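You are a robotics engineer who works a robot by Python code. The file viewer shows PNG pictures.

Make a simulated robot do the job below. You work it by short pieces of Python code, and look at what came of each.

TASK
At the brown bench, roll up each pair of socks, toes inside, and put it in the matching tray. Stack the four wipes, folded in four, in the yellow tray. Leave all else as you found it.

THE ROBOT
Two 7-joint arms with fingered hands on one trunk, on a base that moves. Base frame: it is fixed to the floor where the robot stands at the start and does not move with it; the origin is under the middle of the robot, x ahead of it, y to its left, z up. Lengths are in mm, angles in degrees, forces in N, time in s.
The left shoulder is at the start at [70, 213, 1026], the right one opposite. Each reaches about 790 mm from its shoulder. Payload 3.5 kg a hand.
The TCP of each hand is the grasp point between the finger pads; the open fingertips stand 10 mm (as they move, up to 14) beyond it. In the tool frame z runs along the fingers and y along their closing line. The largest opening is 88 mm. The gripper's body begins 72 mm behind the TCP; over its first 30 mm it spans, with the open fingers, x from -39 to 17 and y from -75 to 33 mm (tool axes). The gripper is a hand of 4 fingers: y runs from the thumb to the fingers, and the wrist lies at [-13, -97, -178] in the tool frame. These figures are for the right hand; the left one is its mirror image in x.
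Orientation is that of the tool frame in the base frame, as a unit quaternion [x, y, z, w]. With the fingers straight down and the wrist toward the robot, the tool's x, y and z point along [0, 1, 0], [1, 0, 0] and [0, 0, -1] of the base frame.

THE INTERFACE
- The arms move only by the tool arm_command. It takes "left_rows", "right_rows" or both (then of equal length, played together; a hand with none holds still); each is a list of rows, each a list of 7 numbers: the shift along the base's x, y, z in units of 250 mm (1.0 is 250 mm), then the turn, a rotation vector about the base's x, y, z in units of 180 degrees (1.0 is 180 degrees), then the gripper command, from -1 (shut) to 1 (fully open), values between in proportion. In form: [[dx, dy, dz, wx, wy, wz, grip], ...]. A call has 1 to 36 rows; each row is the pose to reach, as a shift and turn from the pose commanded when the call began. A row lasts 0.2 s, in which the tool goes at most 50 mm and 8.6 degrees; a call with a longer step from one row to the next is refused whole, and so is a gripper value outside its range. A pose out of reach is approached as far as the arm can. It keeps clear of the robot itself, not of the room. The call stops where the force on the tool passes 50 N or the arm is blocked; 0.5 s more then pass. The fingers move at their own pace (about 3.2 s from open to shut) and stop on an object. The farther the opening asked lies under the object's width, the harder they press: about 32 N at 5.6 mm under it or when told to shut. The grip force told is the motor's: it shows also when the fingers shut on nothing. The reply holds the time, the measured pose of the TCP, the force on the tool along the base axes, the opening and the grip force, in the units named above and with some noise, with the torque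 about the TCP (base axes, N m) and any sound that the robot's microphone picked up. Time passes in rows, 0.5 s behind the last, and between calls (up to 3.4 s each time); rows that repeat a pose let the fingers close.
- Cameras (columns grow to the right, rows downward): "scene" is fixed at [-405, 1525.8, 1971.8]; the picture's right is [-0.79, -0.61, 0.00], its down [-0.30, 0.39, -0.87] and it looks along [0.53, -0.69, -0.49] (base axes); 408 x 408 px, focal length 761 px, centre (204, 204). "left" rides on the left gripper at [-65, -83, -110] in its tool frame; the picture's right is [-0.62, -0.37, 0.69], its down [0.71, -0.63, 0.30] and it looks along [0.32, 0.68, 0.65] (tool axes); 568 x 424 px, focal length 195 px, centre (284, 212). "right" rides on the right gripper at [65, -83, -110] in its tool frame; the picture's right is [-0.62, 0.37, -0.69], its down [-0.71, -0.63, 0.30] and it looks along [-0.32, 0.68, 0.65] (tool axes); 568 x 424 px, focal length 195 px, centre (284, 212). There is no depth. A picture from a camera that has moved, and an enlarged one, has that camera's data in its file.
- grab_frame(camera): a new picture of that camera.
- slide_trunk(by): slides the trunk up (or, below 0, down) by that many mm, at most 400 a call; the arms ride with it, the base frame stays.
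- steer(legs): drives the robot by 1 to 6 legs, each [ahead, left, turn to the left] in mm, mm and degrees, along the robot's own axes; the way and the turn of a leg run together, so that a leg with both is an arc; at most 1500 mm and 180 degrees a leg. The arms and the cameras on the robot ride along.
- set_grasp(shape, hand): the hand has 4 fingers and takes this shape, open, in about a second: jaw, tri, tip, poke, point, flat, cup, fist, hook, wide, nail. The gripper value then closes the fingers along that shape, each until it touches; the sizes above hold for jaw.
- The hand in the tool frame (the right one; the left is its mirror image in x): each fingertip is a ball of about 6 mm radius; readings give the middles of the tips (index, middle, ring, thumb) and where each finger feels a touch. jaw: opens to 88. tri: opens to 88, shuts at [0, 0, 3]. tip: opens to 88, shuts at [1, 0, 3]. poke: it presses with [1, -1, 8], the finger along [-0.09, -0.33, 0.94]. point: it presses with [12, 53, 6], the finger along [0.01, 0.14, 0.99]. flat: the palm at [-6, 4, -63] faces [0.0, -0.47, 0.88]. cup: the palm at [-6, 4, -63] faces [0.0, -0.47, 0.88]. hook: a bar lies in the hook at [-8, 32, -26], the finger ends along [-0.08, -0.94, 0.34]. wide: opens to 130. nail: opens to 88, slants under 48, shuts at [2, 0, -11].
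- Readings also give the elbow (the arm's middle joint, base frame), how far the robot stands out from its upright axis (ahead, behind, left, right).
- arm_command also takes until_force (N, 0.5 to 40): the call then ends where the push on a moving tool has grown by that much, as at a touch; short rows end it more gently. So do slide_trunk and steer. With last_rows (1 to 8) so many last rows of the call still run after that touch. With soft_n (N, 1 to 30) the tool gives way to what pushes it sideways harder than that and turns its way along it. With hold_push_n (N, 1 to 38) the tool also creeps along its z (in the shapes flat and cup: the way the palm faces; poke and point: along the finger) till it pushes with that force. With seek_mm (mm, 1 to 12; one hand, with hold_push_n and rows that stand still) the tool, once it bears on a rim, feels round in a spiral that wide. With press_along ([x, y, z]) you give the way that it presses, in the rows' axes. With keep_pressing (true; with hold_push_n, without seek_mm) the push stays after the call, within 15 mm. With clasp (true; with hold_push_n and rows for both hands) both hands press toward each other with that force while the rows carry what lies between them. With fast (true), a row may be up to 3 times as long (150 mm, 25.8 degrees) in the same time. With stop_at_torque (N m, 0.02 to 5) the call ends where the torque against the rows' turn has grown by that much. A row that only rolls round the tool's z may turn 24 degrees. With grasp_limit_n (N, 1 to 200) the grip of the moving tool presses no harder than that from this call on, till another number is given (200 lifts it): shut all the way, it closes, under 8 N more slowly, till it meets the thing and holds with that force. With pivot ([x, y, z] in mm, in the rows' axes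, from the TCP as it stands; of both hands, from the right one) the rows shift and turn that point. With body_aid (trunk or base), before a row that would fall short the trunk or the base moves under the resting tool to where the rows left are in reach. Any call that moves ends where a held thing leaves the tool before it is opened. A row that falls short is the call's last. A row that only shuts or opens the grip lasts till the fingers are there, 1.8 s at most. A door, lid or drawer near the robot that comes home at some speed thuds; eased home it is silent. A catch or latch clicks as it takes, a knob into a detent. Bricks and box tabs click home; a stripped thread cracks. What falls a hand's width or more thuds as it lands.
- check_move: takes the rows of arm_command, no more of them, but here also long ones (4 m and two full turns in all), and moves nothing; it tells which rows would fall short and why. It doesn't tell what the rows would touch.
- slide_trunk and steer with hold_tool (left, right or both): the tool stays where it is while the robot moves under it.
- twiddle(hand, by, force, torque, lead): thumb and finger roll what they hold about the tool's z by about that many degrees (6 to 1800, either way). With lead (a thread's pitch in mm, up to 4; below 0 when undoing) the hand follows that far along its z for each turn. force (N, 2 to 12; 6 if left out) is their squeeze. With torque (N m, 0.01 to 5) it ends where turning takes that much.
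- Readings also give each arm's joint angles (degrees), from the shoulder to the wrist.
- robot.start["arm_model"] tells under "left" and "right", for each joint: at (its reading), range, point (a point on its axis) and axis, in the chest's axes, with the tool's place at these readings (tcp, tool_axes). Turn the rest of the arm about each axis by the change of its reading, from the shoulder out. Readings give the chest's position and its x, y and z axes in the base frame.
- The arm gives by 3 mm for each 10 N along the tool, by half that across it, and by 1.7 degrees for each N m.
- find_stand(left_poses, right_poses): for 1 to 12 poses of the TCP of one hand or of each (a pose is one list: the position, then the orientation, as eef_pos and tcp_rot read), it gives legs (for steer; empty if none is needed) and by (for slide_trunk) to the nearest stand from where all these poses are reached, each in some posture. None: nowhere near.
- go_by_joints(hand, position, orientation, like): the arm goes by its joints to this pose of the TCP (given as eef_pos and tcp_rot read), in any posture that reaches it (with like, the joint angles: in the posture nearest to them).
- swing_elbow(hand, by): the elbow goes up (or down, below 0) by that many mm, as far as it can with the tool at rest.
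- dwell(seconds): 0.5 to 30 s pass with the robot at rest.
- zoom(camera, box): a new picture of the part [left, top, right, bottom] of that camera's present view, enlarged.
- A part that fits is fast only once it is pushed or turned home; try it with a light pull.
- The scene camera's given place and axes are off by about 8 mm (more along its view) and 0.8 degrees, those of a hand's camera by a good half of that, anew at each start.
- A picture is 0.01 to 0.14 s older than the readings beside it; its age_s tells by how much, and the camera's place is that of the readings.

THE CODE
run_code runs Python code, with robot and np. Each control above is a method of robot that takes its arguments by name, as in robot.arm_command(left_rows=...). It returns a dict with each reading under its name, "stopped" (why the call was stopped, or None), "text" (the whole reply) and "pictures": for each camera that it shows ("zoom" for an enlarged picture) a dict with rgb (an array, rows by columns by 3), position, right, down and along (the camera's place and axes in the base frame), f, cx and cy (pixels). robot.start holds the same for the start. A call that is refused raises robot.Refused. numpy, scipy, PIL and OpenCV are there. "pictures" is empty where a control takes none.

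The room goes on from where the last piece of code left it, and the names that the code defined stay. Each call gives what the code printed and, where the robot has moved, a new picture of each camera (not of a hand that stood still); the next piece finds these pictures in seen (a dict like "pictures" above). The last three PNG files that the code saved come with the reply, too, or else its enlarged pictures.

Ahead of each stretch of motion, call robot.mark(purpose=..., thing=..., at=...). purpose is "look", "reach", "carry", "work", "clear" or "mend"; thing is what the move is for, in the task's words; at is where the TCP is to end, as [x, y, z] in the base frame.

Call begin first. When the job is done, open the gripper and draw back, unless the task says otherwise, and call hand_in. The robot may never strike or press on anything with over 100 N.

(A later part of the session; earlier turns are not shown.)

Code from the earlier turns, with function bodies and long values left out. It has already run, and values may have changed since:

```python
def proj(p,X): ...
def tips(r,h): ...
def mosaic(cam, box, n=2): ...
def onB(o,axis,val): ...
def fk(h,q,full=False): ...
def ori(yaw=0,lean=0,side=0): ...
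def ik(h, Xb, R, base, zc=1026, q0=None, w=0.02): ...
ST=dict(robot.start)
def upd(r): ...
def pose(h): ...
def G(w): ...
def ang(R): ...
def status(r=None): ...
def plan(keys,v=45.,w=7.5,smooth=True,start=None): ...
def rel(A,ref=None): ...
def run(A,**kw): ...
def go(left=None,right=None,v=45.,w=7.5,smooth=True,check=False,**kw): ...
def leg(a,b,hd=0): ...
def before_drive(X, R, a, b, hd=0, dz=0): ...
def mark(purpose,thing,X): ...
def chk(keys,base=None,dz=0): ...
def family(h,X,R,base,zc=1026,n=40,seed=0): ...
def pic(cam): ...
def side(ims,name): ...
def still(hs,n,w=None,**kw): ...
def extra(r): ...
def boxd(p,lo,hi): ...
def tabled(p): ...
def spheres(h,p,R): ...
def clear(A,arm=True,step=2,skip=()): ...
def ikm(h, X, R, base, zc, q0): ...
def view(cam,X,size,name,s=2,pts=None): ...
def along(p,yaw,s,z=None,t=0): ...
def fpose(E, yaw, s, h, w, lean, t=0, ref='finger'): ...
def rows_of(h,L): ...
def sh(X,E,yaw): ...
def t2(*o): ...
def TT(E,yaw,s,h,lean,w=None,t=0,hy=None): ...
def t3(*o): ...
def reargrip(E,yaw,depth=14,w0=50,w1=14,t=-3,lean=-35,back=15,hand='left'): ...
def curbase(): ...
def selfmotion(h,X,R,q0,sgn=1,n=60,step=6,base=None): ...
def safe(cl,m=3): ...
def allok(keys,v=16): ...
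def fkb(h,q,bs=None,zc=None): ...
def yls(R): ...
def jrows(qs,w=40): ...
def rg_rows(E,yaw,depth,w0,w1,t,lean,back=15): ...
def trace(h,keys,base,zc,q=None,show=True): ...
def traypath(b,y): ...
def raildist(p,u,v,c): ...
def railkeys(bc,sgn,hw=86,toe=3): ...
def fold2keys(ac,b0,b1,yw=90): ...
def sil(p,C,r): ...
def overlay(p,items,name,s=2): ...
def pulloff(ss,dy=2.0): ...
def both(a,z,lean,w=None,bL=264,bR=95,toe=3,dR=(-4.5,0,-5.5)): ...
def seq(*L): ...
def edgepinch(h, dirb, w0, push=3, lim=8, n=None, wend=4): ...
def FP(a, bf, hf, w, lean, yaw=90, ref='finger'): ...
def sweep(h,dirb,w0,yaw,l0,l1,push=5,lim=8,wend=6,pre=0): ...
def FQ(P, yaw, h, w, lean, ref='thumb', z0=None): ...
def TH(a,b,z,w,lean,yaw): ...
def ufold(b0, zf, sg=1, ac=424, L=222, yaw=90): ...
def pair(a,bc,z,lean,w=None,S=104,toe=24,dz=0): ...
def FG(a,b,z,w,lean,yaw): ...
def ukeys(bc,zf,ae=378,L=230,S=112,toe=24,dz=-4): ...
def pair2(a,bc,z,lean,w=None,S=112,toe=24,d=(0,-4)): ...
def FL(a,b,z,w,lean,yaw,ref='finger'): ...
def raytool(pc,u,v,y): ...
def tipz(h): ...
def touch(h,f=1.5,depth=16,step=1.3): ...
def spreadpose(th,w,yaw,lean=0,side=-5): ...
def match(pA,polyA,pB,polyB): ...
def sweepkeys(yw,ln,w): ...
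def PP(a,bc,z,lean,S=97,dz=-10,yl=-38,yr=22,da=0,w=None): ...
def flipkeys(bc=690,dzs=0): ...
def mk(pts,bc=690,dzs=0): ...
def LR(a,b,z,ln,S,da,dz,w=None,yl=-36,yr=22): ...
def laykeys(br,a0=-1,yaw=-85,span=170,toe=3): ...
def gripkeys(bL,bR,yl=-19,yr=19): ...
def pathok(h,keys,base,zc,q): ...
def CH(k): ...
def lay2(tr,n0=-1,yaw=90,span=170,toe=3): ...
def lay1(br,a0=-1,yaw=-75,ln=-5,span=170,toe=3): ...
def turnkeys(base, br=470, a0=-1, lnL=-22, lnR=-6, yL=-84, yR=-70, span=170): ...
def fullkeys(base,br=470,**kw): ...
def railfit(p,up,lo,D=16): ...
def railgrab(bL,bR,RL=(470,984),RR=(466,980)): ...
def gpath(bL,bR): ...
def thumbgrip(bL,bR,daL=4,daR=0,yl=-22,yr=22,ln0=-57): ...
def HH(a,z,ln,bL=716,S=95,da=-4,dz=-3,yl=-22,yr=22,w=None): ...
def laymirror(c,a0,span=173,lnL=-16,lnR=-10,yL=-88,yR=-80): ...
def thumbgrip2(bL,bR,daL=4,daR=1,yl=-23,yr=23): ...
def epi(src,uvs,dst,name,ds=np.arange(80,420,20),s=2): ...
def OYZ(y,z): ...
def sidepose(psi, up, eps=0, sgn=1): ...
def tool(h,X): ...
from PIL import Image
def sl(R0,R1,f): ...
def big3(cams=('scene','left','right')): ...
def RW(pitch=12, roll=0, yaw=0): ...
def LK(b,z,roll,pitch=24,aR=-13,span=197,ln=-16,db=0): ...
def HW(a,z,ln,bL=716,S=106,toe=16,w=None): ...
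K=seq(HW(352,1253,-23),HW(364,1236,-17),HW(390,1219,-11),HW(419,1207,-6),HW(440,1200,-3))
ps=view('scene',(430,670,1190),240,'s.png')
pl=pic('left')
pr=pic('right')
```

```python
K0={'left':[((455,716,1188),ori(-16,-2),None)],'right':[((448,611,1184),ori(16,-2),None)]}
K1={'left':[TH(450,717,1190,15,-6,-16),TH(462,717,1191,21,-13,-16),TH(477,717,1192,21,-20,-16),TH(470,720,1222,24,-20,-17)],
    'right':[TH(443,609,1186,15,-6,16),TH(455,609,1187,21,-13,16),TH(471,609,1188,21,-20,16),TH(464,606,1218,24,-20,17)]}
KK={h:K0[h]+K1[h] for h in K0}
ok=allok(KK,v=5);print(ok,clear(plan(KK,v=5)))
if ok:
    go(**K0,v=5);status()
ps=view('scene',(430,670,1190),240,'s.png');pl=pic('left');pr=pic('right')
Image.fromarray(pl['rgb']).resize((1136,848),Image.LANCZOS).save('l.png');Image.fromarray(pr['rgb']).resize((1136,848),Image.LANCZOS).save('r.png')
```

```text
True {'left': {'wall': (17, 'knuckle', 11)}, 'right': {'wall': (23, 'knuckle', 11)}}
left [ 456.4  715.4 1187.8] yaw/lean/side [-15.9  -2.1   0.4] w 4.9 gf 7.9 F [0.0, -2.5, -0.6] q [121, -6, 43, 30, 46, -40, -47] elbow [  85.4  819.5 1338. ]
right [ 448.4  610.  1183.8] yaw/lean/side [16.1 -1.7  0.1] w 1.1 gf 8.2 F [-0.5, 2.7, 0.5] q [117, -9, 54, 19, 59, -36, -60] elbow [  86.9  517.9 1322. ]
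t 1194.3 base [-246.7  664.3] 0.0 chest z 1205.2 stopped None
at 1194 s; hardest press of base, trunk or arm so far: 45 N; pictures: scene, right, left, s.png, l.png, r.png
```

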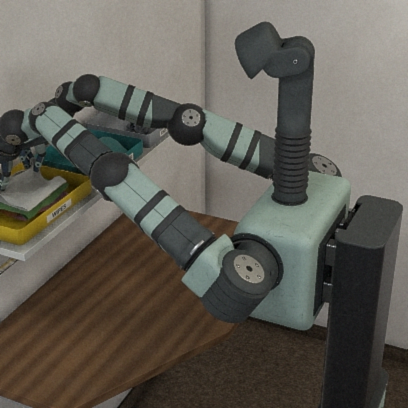

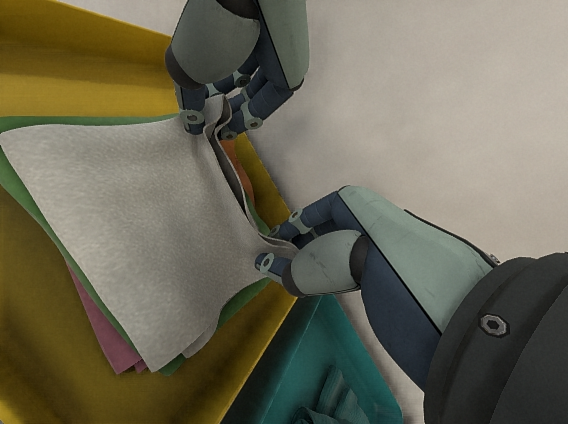

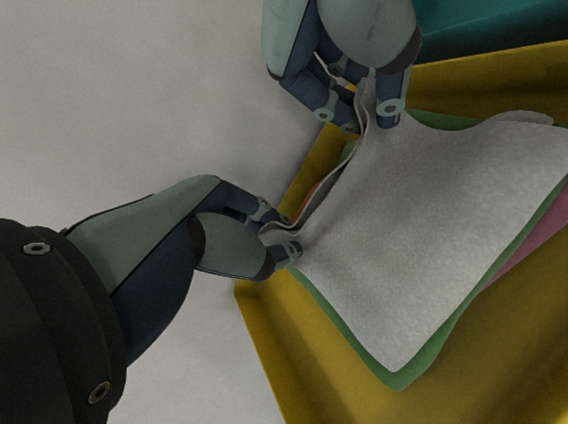

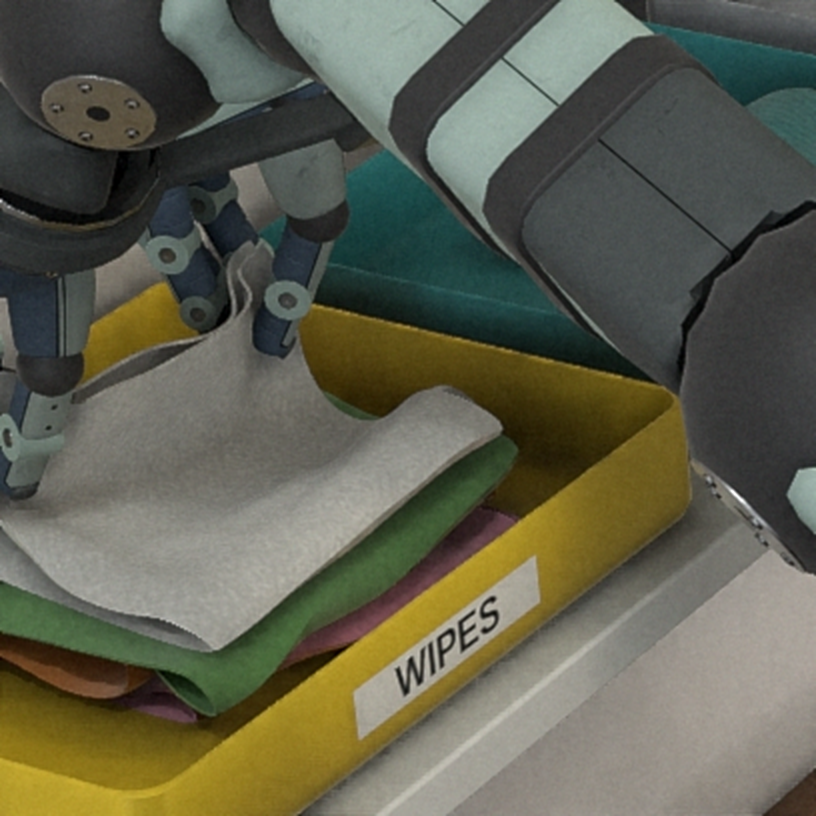

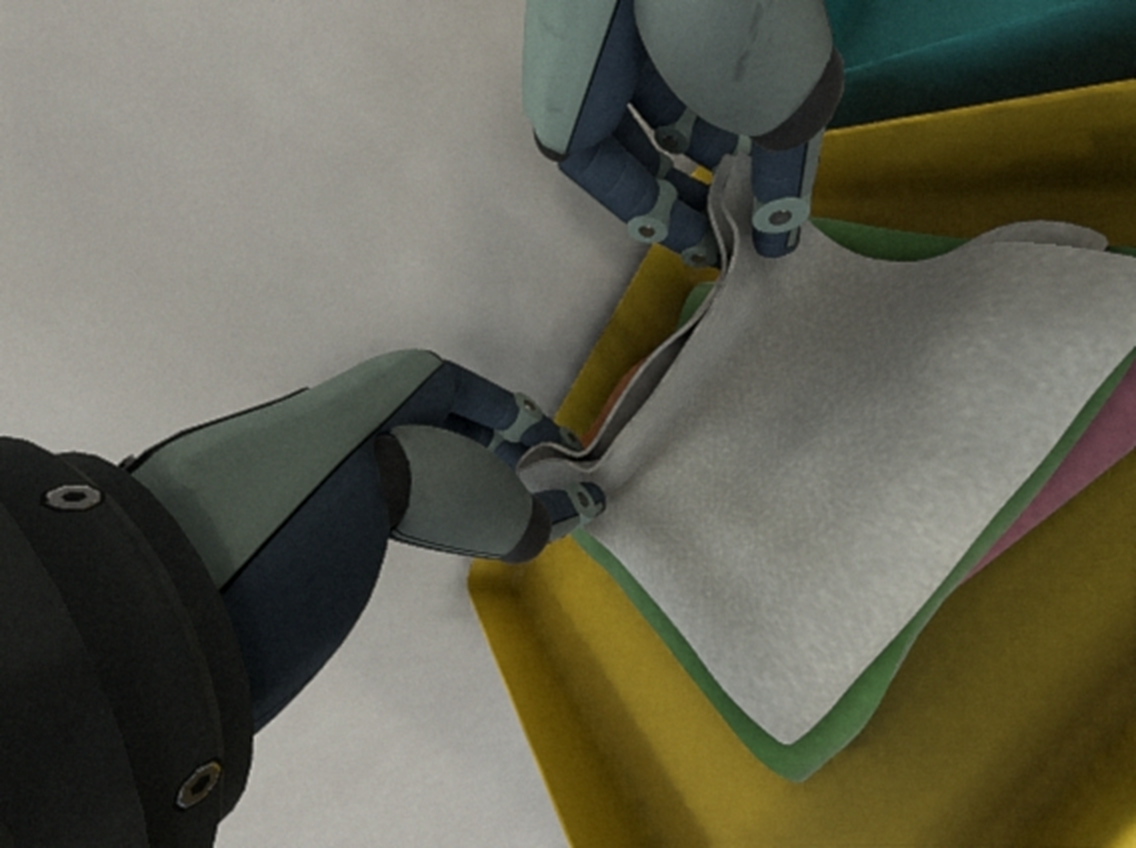

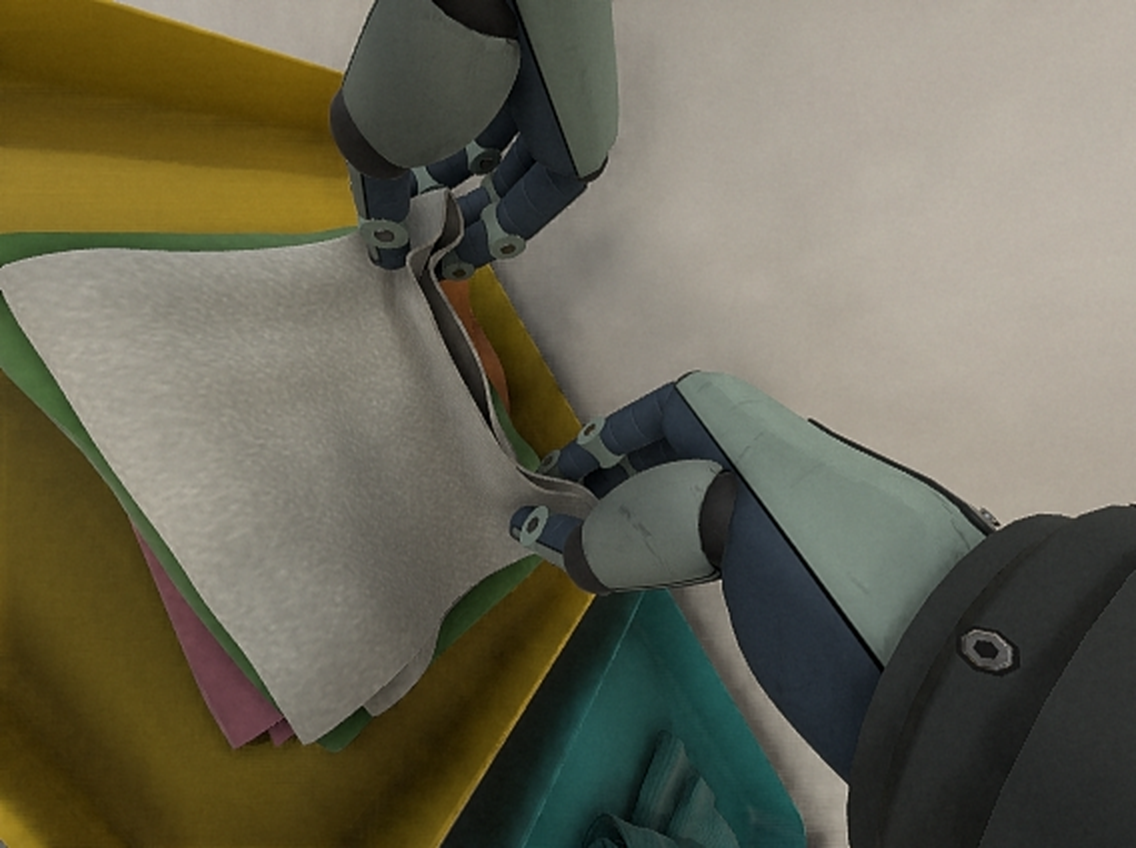

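```python
K1={'left':[TH(449,717,1188,15,-6,-16),TH(460,717,1190,21,-13,-16),TH(475,717,1192,21,-20,-16),TH(468,720,1225,24,-20,-17)],
    'right':[TH(442,609,1184,15,-6,16),TH(453,609,1186,21,-13,16),TH(469,609,1188,21,-20,16),TH(462,606,1221,24,-20,17)]}
if allok(K1,v=5):
    mark('clear','white wipe',K1['left'][-1][0])
    go(**K1,v=[2,5,7,12],w=3);status()
ps=view('scene',(430,670,1190),240,'s.png');pl=pic('left');pr=pic('right')
Image.fromarray(pl['rgb']).resize((1136,848),Image.LANCZOS).save('l.png');Image.fromarray(pr['rgb']).resize((1136,848),Image.LANCZOS).save('r.png')
```

```text
left [ 482.1  716.3 1233.8] yaw/lean/side [-16.9 -19.9  -0.4] w 25.4 gf 0.1 F [-0.5, -0.7, -0.7] q [125, 7, 58, 50, 39, -13, -47] elbow [  75.4  886.6 1362.9]
right [ 476.8  610.8 1230.9] yaw/lean/side [ 16.5 -19.9   0.2] w 23.6 gf 0.1 F [0.0, 1.9, 0.5] q [119, 9, 76, 48, 50, -3, -60] elbow [  86.5  429.7 1343. ]
t 1198.0 base [-246.7  664.3] 0.0 chest z 1204.5 stopped None
at 1198 s; hardest press of base, trunk or arm so far: 45 N; pictures: scene, right, left, s.png, l.png, r.png
```

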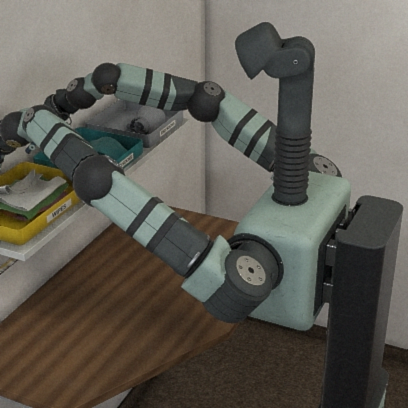

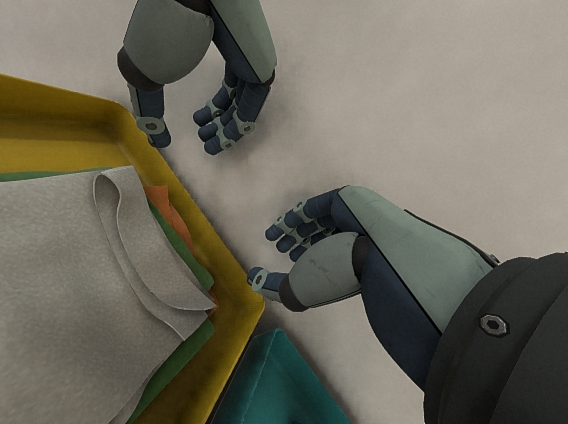

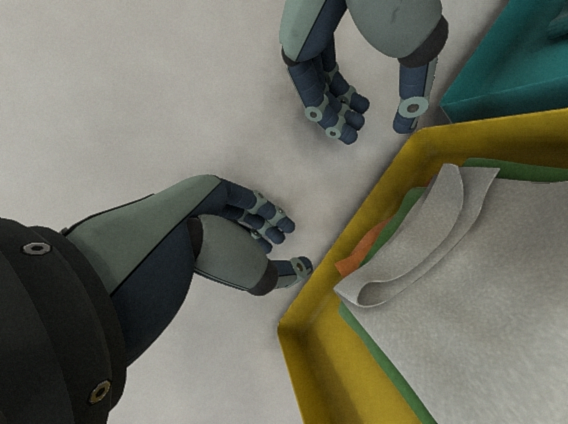

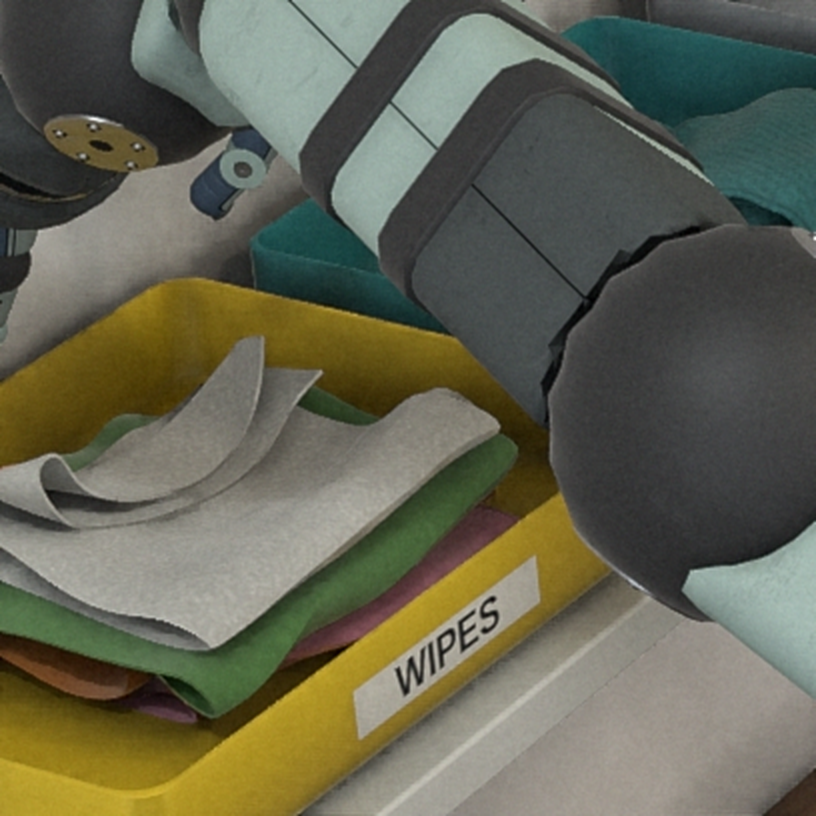

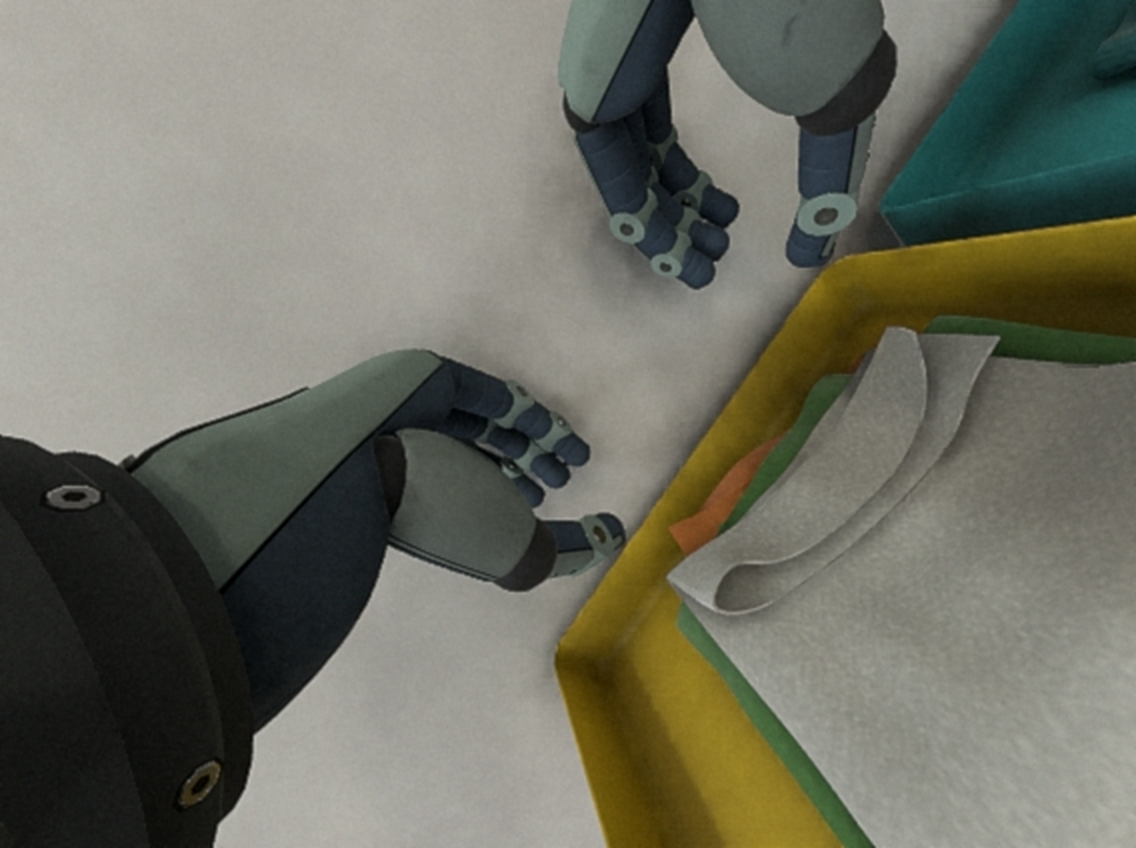

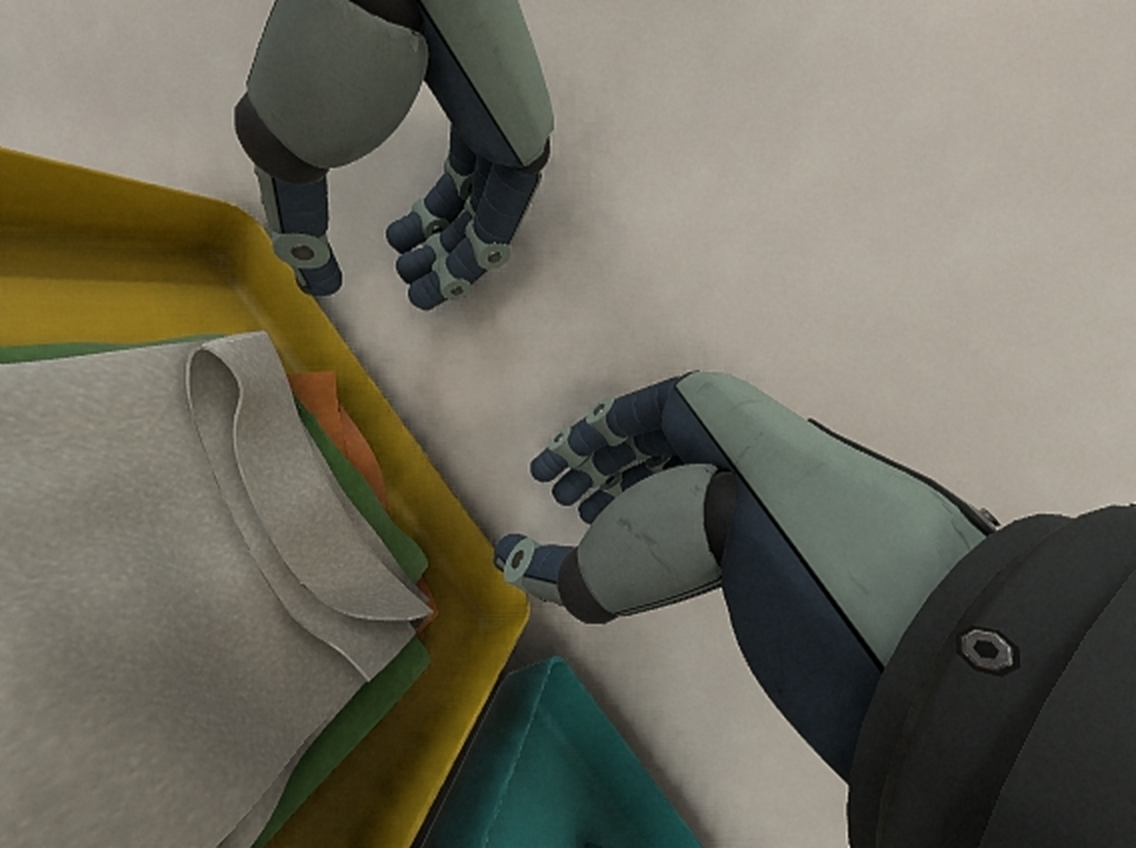

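```python
print('outer corner',t3((ps,322,372),(pl,998,338)),t3((ps,322,372),(pr,368,682)))
print('inner corner',t3((ps,263,338),(pl,915,332)),t3((ps,263,338),(pr,432,615)))
print('loop',t3((ps,50,458),(pl,735,567)),t3((ps,50,458),(pr,215,350)))
print('root left',t3((pl,668,577),(pr,266,332)))
print('loop low',t3((ps,75,526),(pl,765,605)),t3((ps,75,526),(pr,190,405)))
epi(pl,[(860,540),(940,455),(880,490),(770,490),(830,420)],ps,'e.png',ds=np.arange(130,250,10))
pl2=view('left',(450,665,1175),190,'l.png');pr2=view('right',(450,665,1175),190,'r.png')
```

```text
outer corner (array([ 436.7,  595.7, 1167.3]), [0.6, 0.6]) (array([ 432.2,  601.7, 1170.9]), [0.4, 0.4])
inner corner (array([ 453. ,  602. , 1178.3]), [0.4, 0.4]) (array([ 455.9,  601.5, 1178.5]), [1.9, 1.9])
loop (array([ 450.9,  706.1, 1186.4]), [1.4, 1.4]) (array([ 443.8,  714.9, 1192.5]), [1.0, 1.0])
root left (array([ 472.8,  727.2, 1182. ]), [1.3, 1.3])
loop low (array([ 443.5,  710.7, 1169. ]), [0.7, 0.7]) (array([ 442.7,  709.9, 1167.9]), [0.8, 0.8])
at 1198 s; hardest press of base, trunk or arm so far: 45 N; pictures: e.png, l.png, r.png
```

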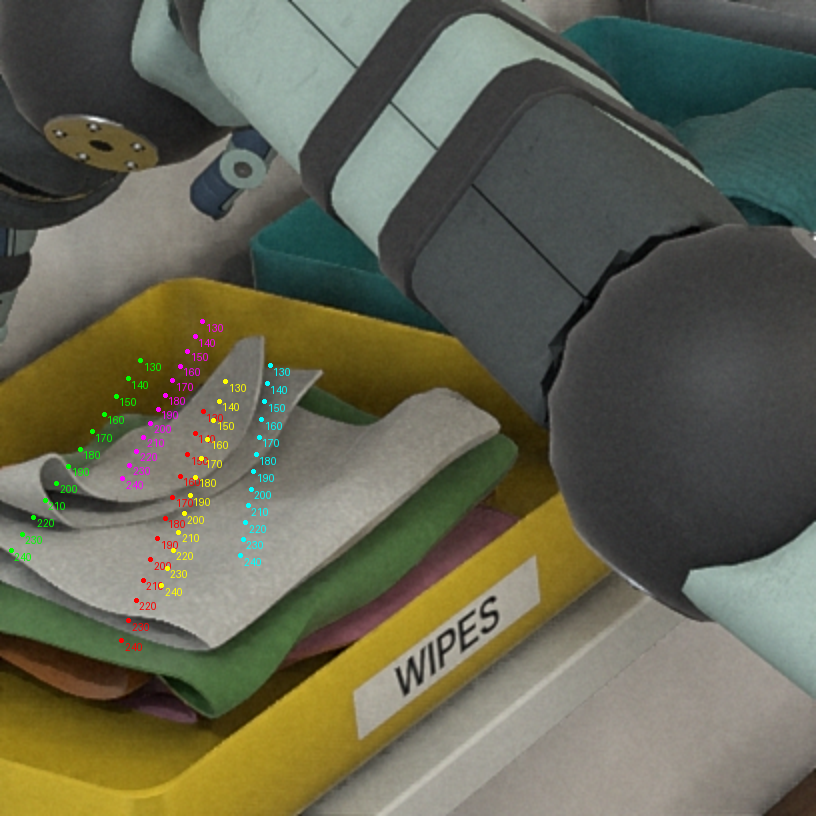

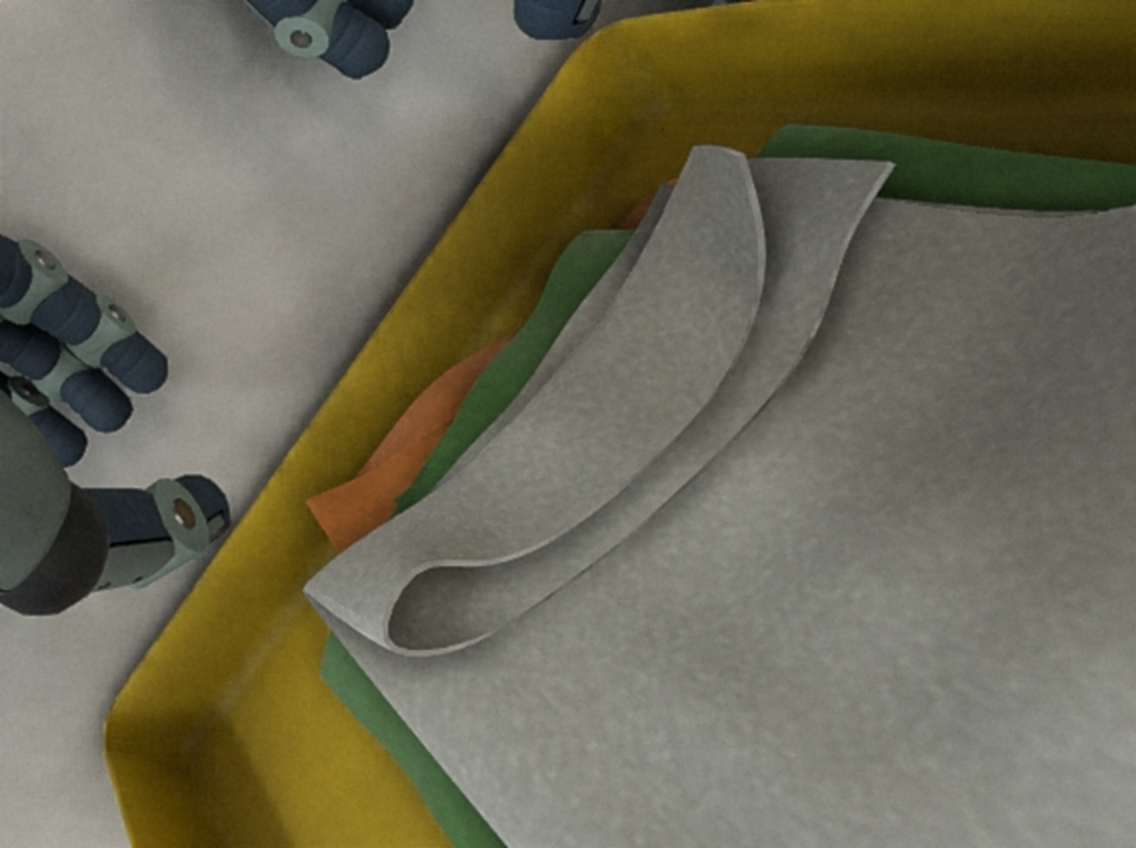

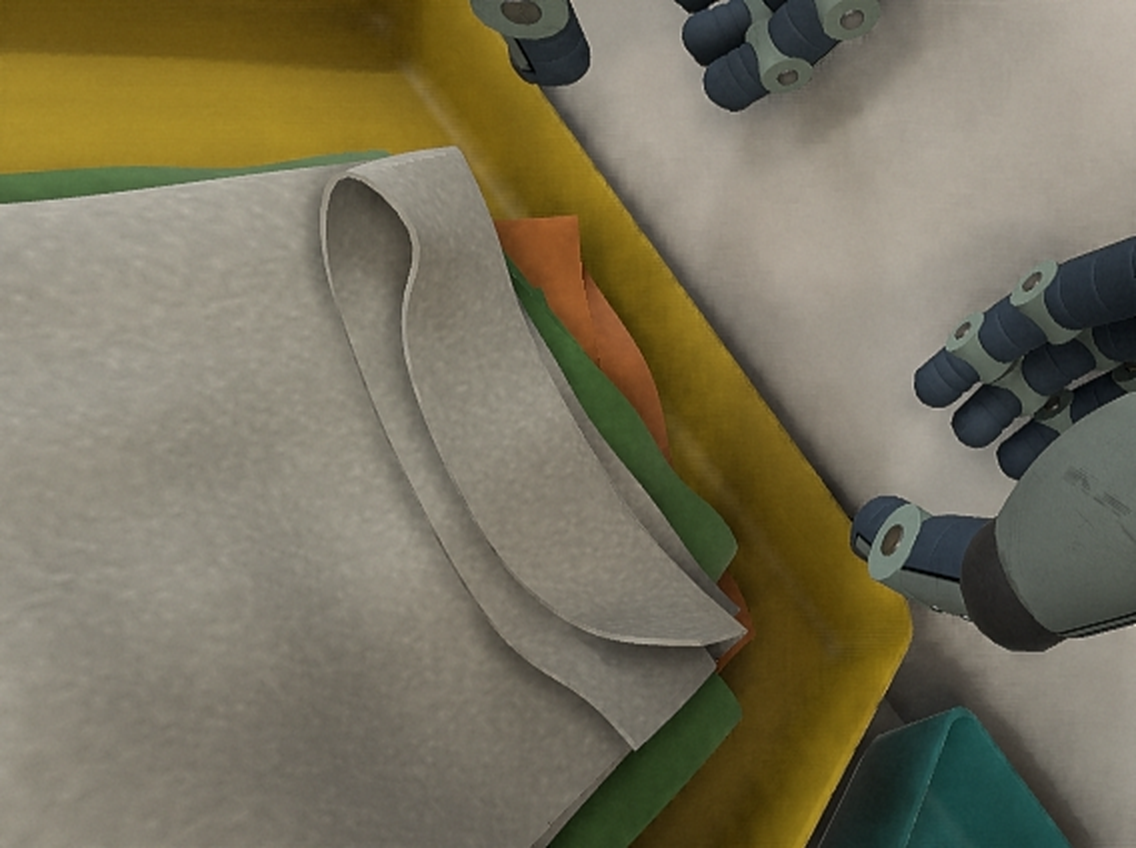

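```python
K={'left':[TH(435,690,1228,10,-22,-14),TH(405,660,1200,0,-22,-10),TH(408,655,1177,0,-22,-10),TH(430,655,1177,0,-22,-10),TH(452,655,1183,0,-22,-10)],
   'right':[((430,570,1250),ori(17,-22),34),((385,520,1265),ori(15,-24),44),((375,505,1268),ori(15,-24),44),((375,505,1268),ori(15,-24),44),((375,505,1268),ori(15,-24),44)]}
Kb={'left':[TH(476,655,1186,0,-22,-10),TH(490,655,1184,0,-22,-10),TH(484,655,1215,0,-22,-10)]}
ok=allok(K,v=10) and allok({'left':K['left'][2:]+Kb['left']},v=10);print(ok,clear(plan(Kb,v=5)))
if ok:
    mark('mend','white wipe',Kb['left'][1][0])
    go(**K,v=[20,18,8,6,6]);status();print(tipz('left').round())
ps=view('scene',(430,670,1190),240,'s.png');pl=view('left',(460,660,1178),190,'l.png');pr=view('right',(450,660,1178),220,'r.png')
```

```text
True {'left': {'wall': (17, 'knuckle', 18)}}
left [ 457.3  653.6 1187.7] yaw/lean/side [-10.2 -22.    0.2] w 0.0 gf 2.6 F [-0.4, -0.7, -0.5] q [124, 2, 60, 62, 44, 5, -33] elbow [  79.4  859.8 1358.1]
right [ 375.   505.4 1267.8] yaw/lean/side [ 15.4 -23.9   0.1] w 42.8 gf 0.1 F [0.0, 1.8, 0.4] q [128, 40, 83, 91, 58, 8, -52] elbow [  17.8  277.5 1353.1]
t 1202.9 base [-246.7  664.3] 0.0 chest z 1206.0 stopped None
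[[ 460.  648. 1186.]
 [ 462.  662. 1185.]
 [ 463.  676. 1189.]
 [ 452.  656. 1183.]]
at 1206 s; hardest press of base, trunk or arm so far: 45 N; pictures: scene, right, left, s.png, l.png, r.png
```

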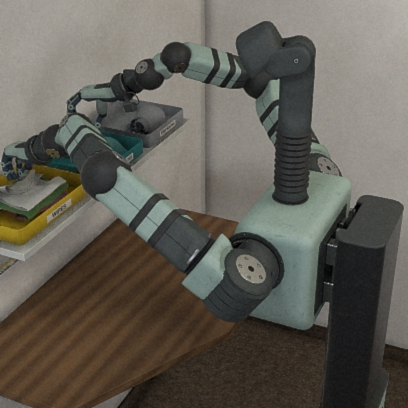

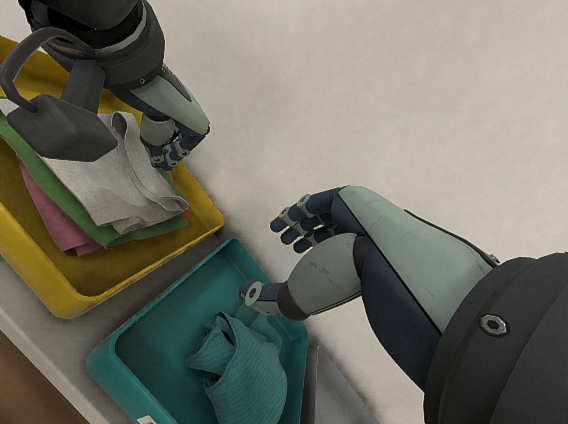

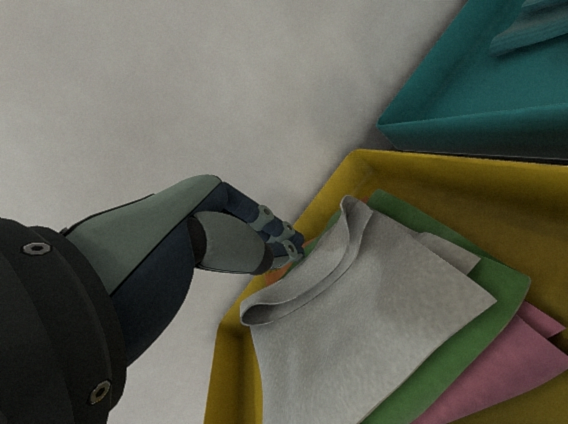

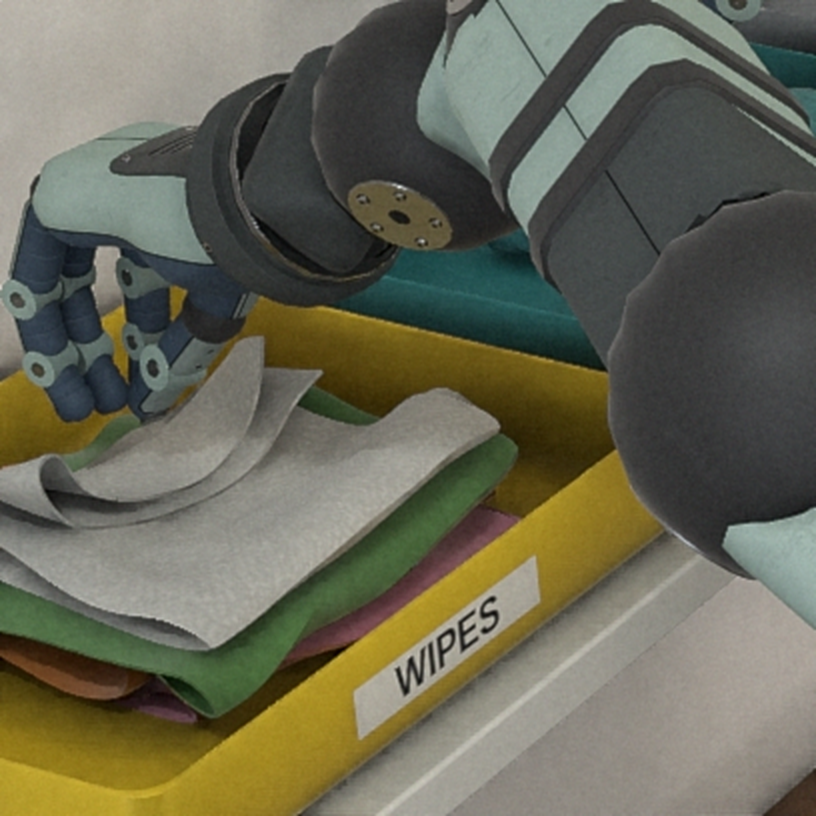

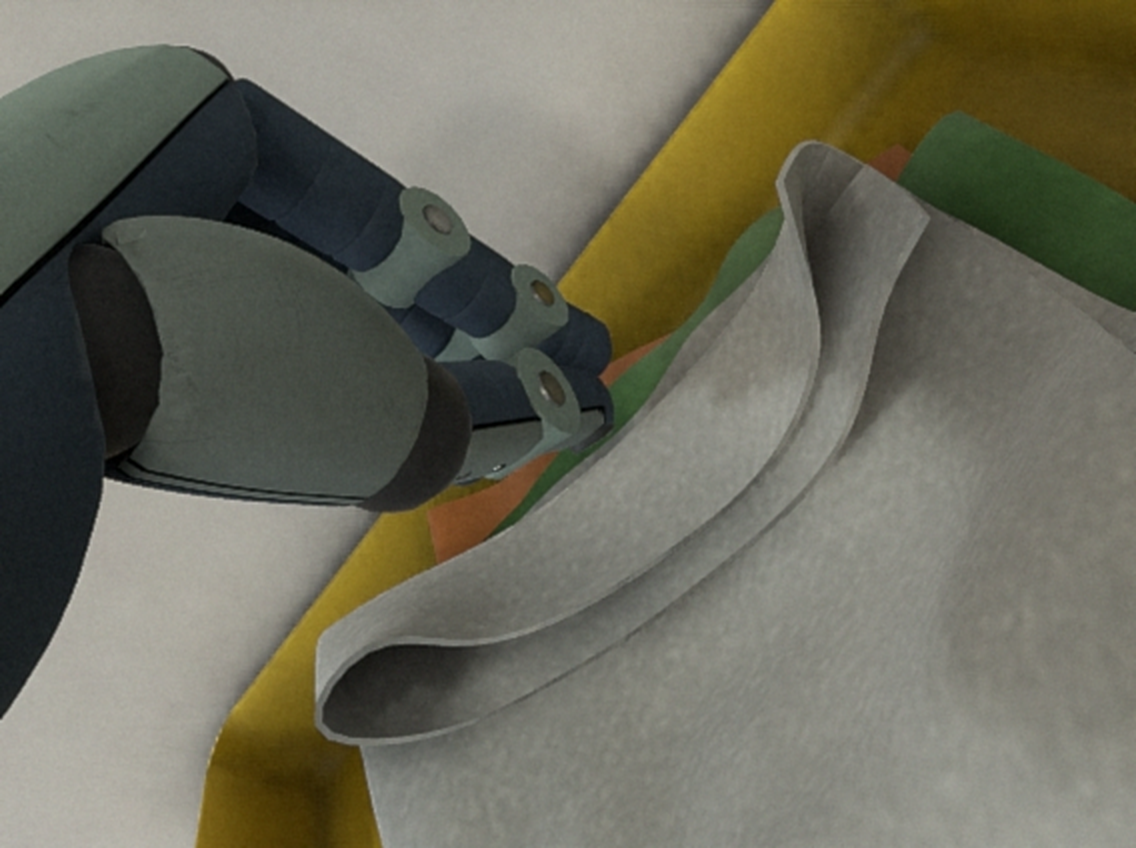

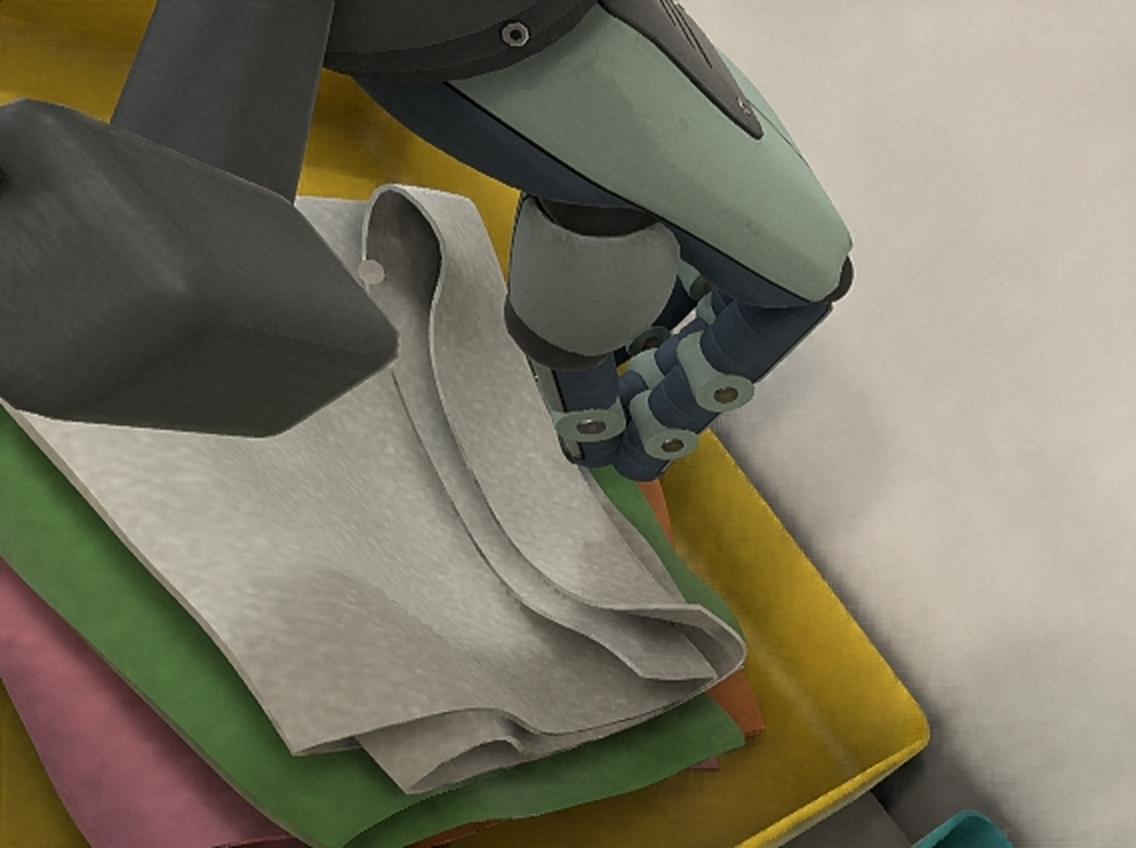

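```python
def poly3(pa,uvs,pb,poly):
    poly=np.array(poly,float);t=np.linspace(0,len(poly)-1,200);P=np.stack([np.interp(t,np.arange(len(poly)),poly[:,j]) for j in(0,1)],1)
    for uv in uvs:
        r=[t3((pa,*uv),(pb,*q)) for q in P];i=int(np.argmin([x[1][0] for x in r]));print('  ',uv,r[i][0].round(),r[i][1],P[i].round())
so=[(75,526),(130,524),(180,508),(230,487),(265,455),(295,408),(322,372)]
si=[(75,490),(110,502),(160,497),(205,478),(240,440),(260,390),(263,338)]
sr=[(0,468),(60,458),(85,468),(130,432),(175,412),(210,380),(243,338)]
print('outer');poly3(pl,[(480,720),(640,630),(800,500),(860,410),(885,295)],ps,so)
print('inner');poly3(pl,[(520,632),(680,545),(790,440),(818,330)],ps,si)
print('outer r');poly3(pr,[(400,395),(450,490),(510,585),(585,635)],ps,so)
print('root');poly3(pl,[(440,565),(560,490),(660,390)],ps,sr)
print('thumb in scene',proj(ps,tips(ST,'left')[3])*2)
```

```text
outer
   (480, 720) [ 443.  707. 1167.] [0.0, 0.0] [ 83. 526.]
   (640, 630) [ 440.  677. 1156.] [0.0, 0.0] [158. 515.]
   (800, 500) [ 439.  644. 1150.] [0.0, 0.0] [231. 487.]
   (860, 410) [ 453.  629. 1139.] [0.0, 0.0] [228. 488.]
   (885, 295) [ 501.  609. 1108.] [0.0, 0.0] [151. 517.]
inner
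   (520, 632) [ 448.  692. 1168.] [0.0, 0.0] [ 98. 498.]
   (680, 545) [ 446.  664. 1156.] [0.0, 0.0] [168. 494.]
   (790, 440) [ 452.  640. 1147.] [0.3, 0.3] [203. 479.]
   (818, 330) [ 492.  624. 1124.] [0.0, 0.0] [138. 499.]
outer r
   (400, 395) [ 431.  681. 1162.] [0.0, 0.0] [172. 511.]
   (450, 490) [ 429.  657. 1158.] [0.0, 0.0] [226. 489.]
   (510, 585) [ 441.  639. 1146.] [2.1, 2.1] [231. 487.]
   (585, 635) [ 456.  625. 1136.] [0.0, 0.0] [226. 489.]
root
   (440, 565) [ 463.  697. 1179.] [0.0, 0.0] [ 43. 461.]
   (560, 490) [ 468.  675. 1166.] [0.0, 0.0] [ 80. 466.]
   (660, 390) [ 486.  653. 1150.] [0.1, 0.1] [ 85. 468.]
thumb in scene [158.05281662 398.53229541]
at 1206 s; hardest press of base, trunk or arm so far: 45 N; pictures: none, as the robot has not moved
```

```python
K={'left':[TH(432,656,1188,0,-20,-10),TH(408,657,1176,0,-17,-10),TH(410,657,1162,0,-16,-10),TH(432,657,1160,0,-16,-10),TH(450,657,1164,0,-16,-10)]}
if allok(K,v=10):
    go(**K,v=[14,14,7,6,6]);status();print(tipz('left').round())
ps=view('scene',(430,670,1190),240,'s.png');pl=view('left',(460,660,1168),190,'l.png');pr=view('right',(450,660,1170),220,'r.png')
```

```text
left [ 454.9  656.1 1168.6] yaw/lean/side [ -9.9 -16.1   0.2] w 0.0 gf 7.9 F [-0.4, -0.5, -0.6] q [122, 0, 60, 56, 48, -2, -36] elbow [  83.7  848.6 1348. ]
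right [ 375.   505.2 1267.8] yaw/lean/side [ 15.4 -24.1   0.1] w 42.8 gf 0.1 F [0.1, 2.1, 0.6] q [128, 40, 83, 91, 58, 8, -52] elbow [  16.8  277.5 1353.1]
t 1211.3 base [-246.7  664.3] 0.0 chest z 1205.1 stopped None
[[ 457.  650. 1166.]
 [ 459.  665. 1166.]
 [ 457.  679. 1168.]
 [ 454.  658. 1166.]]
at 1214 s; hardest press of base, trunk or arm so far: 45 N; pictures: scene, left, s.png, l.png, r.png
```

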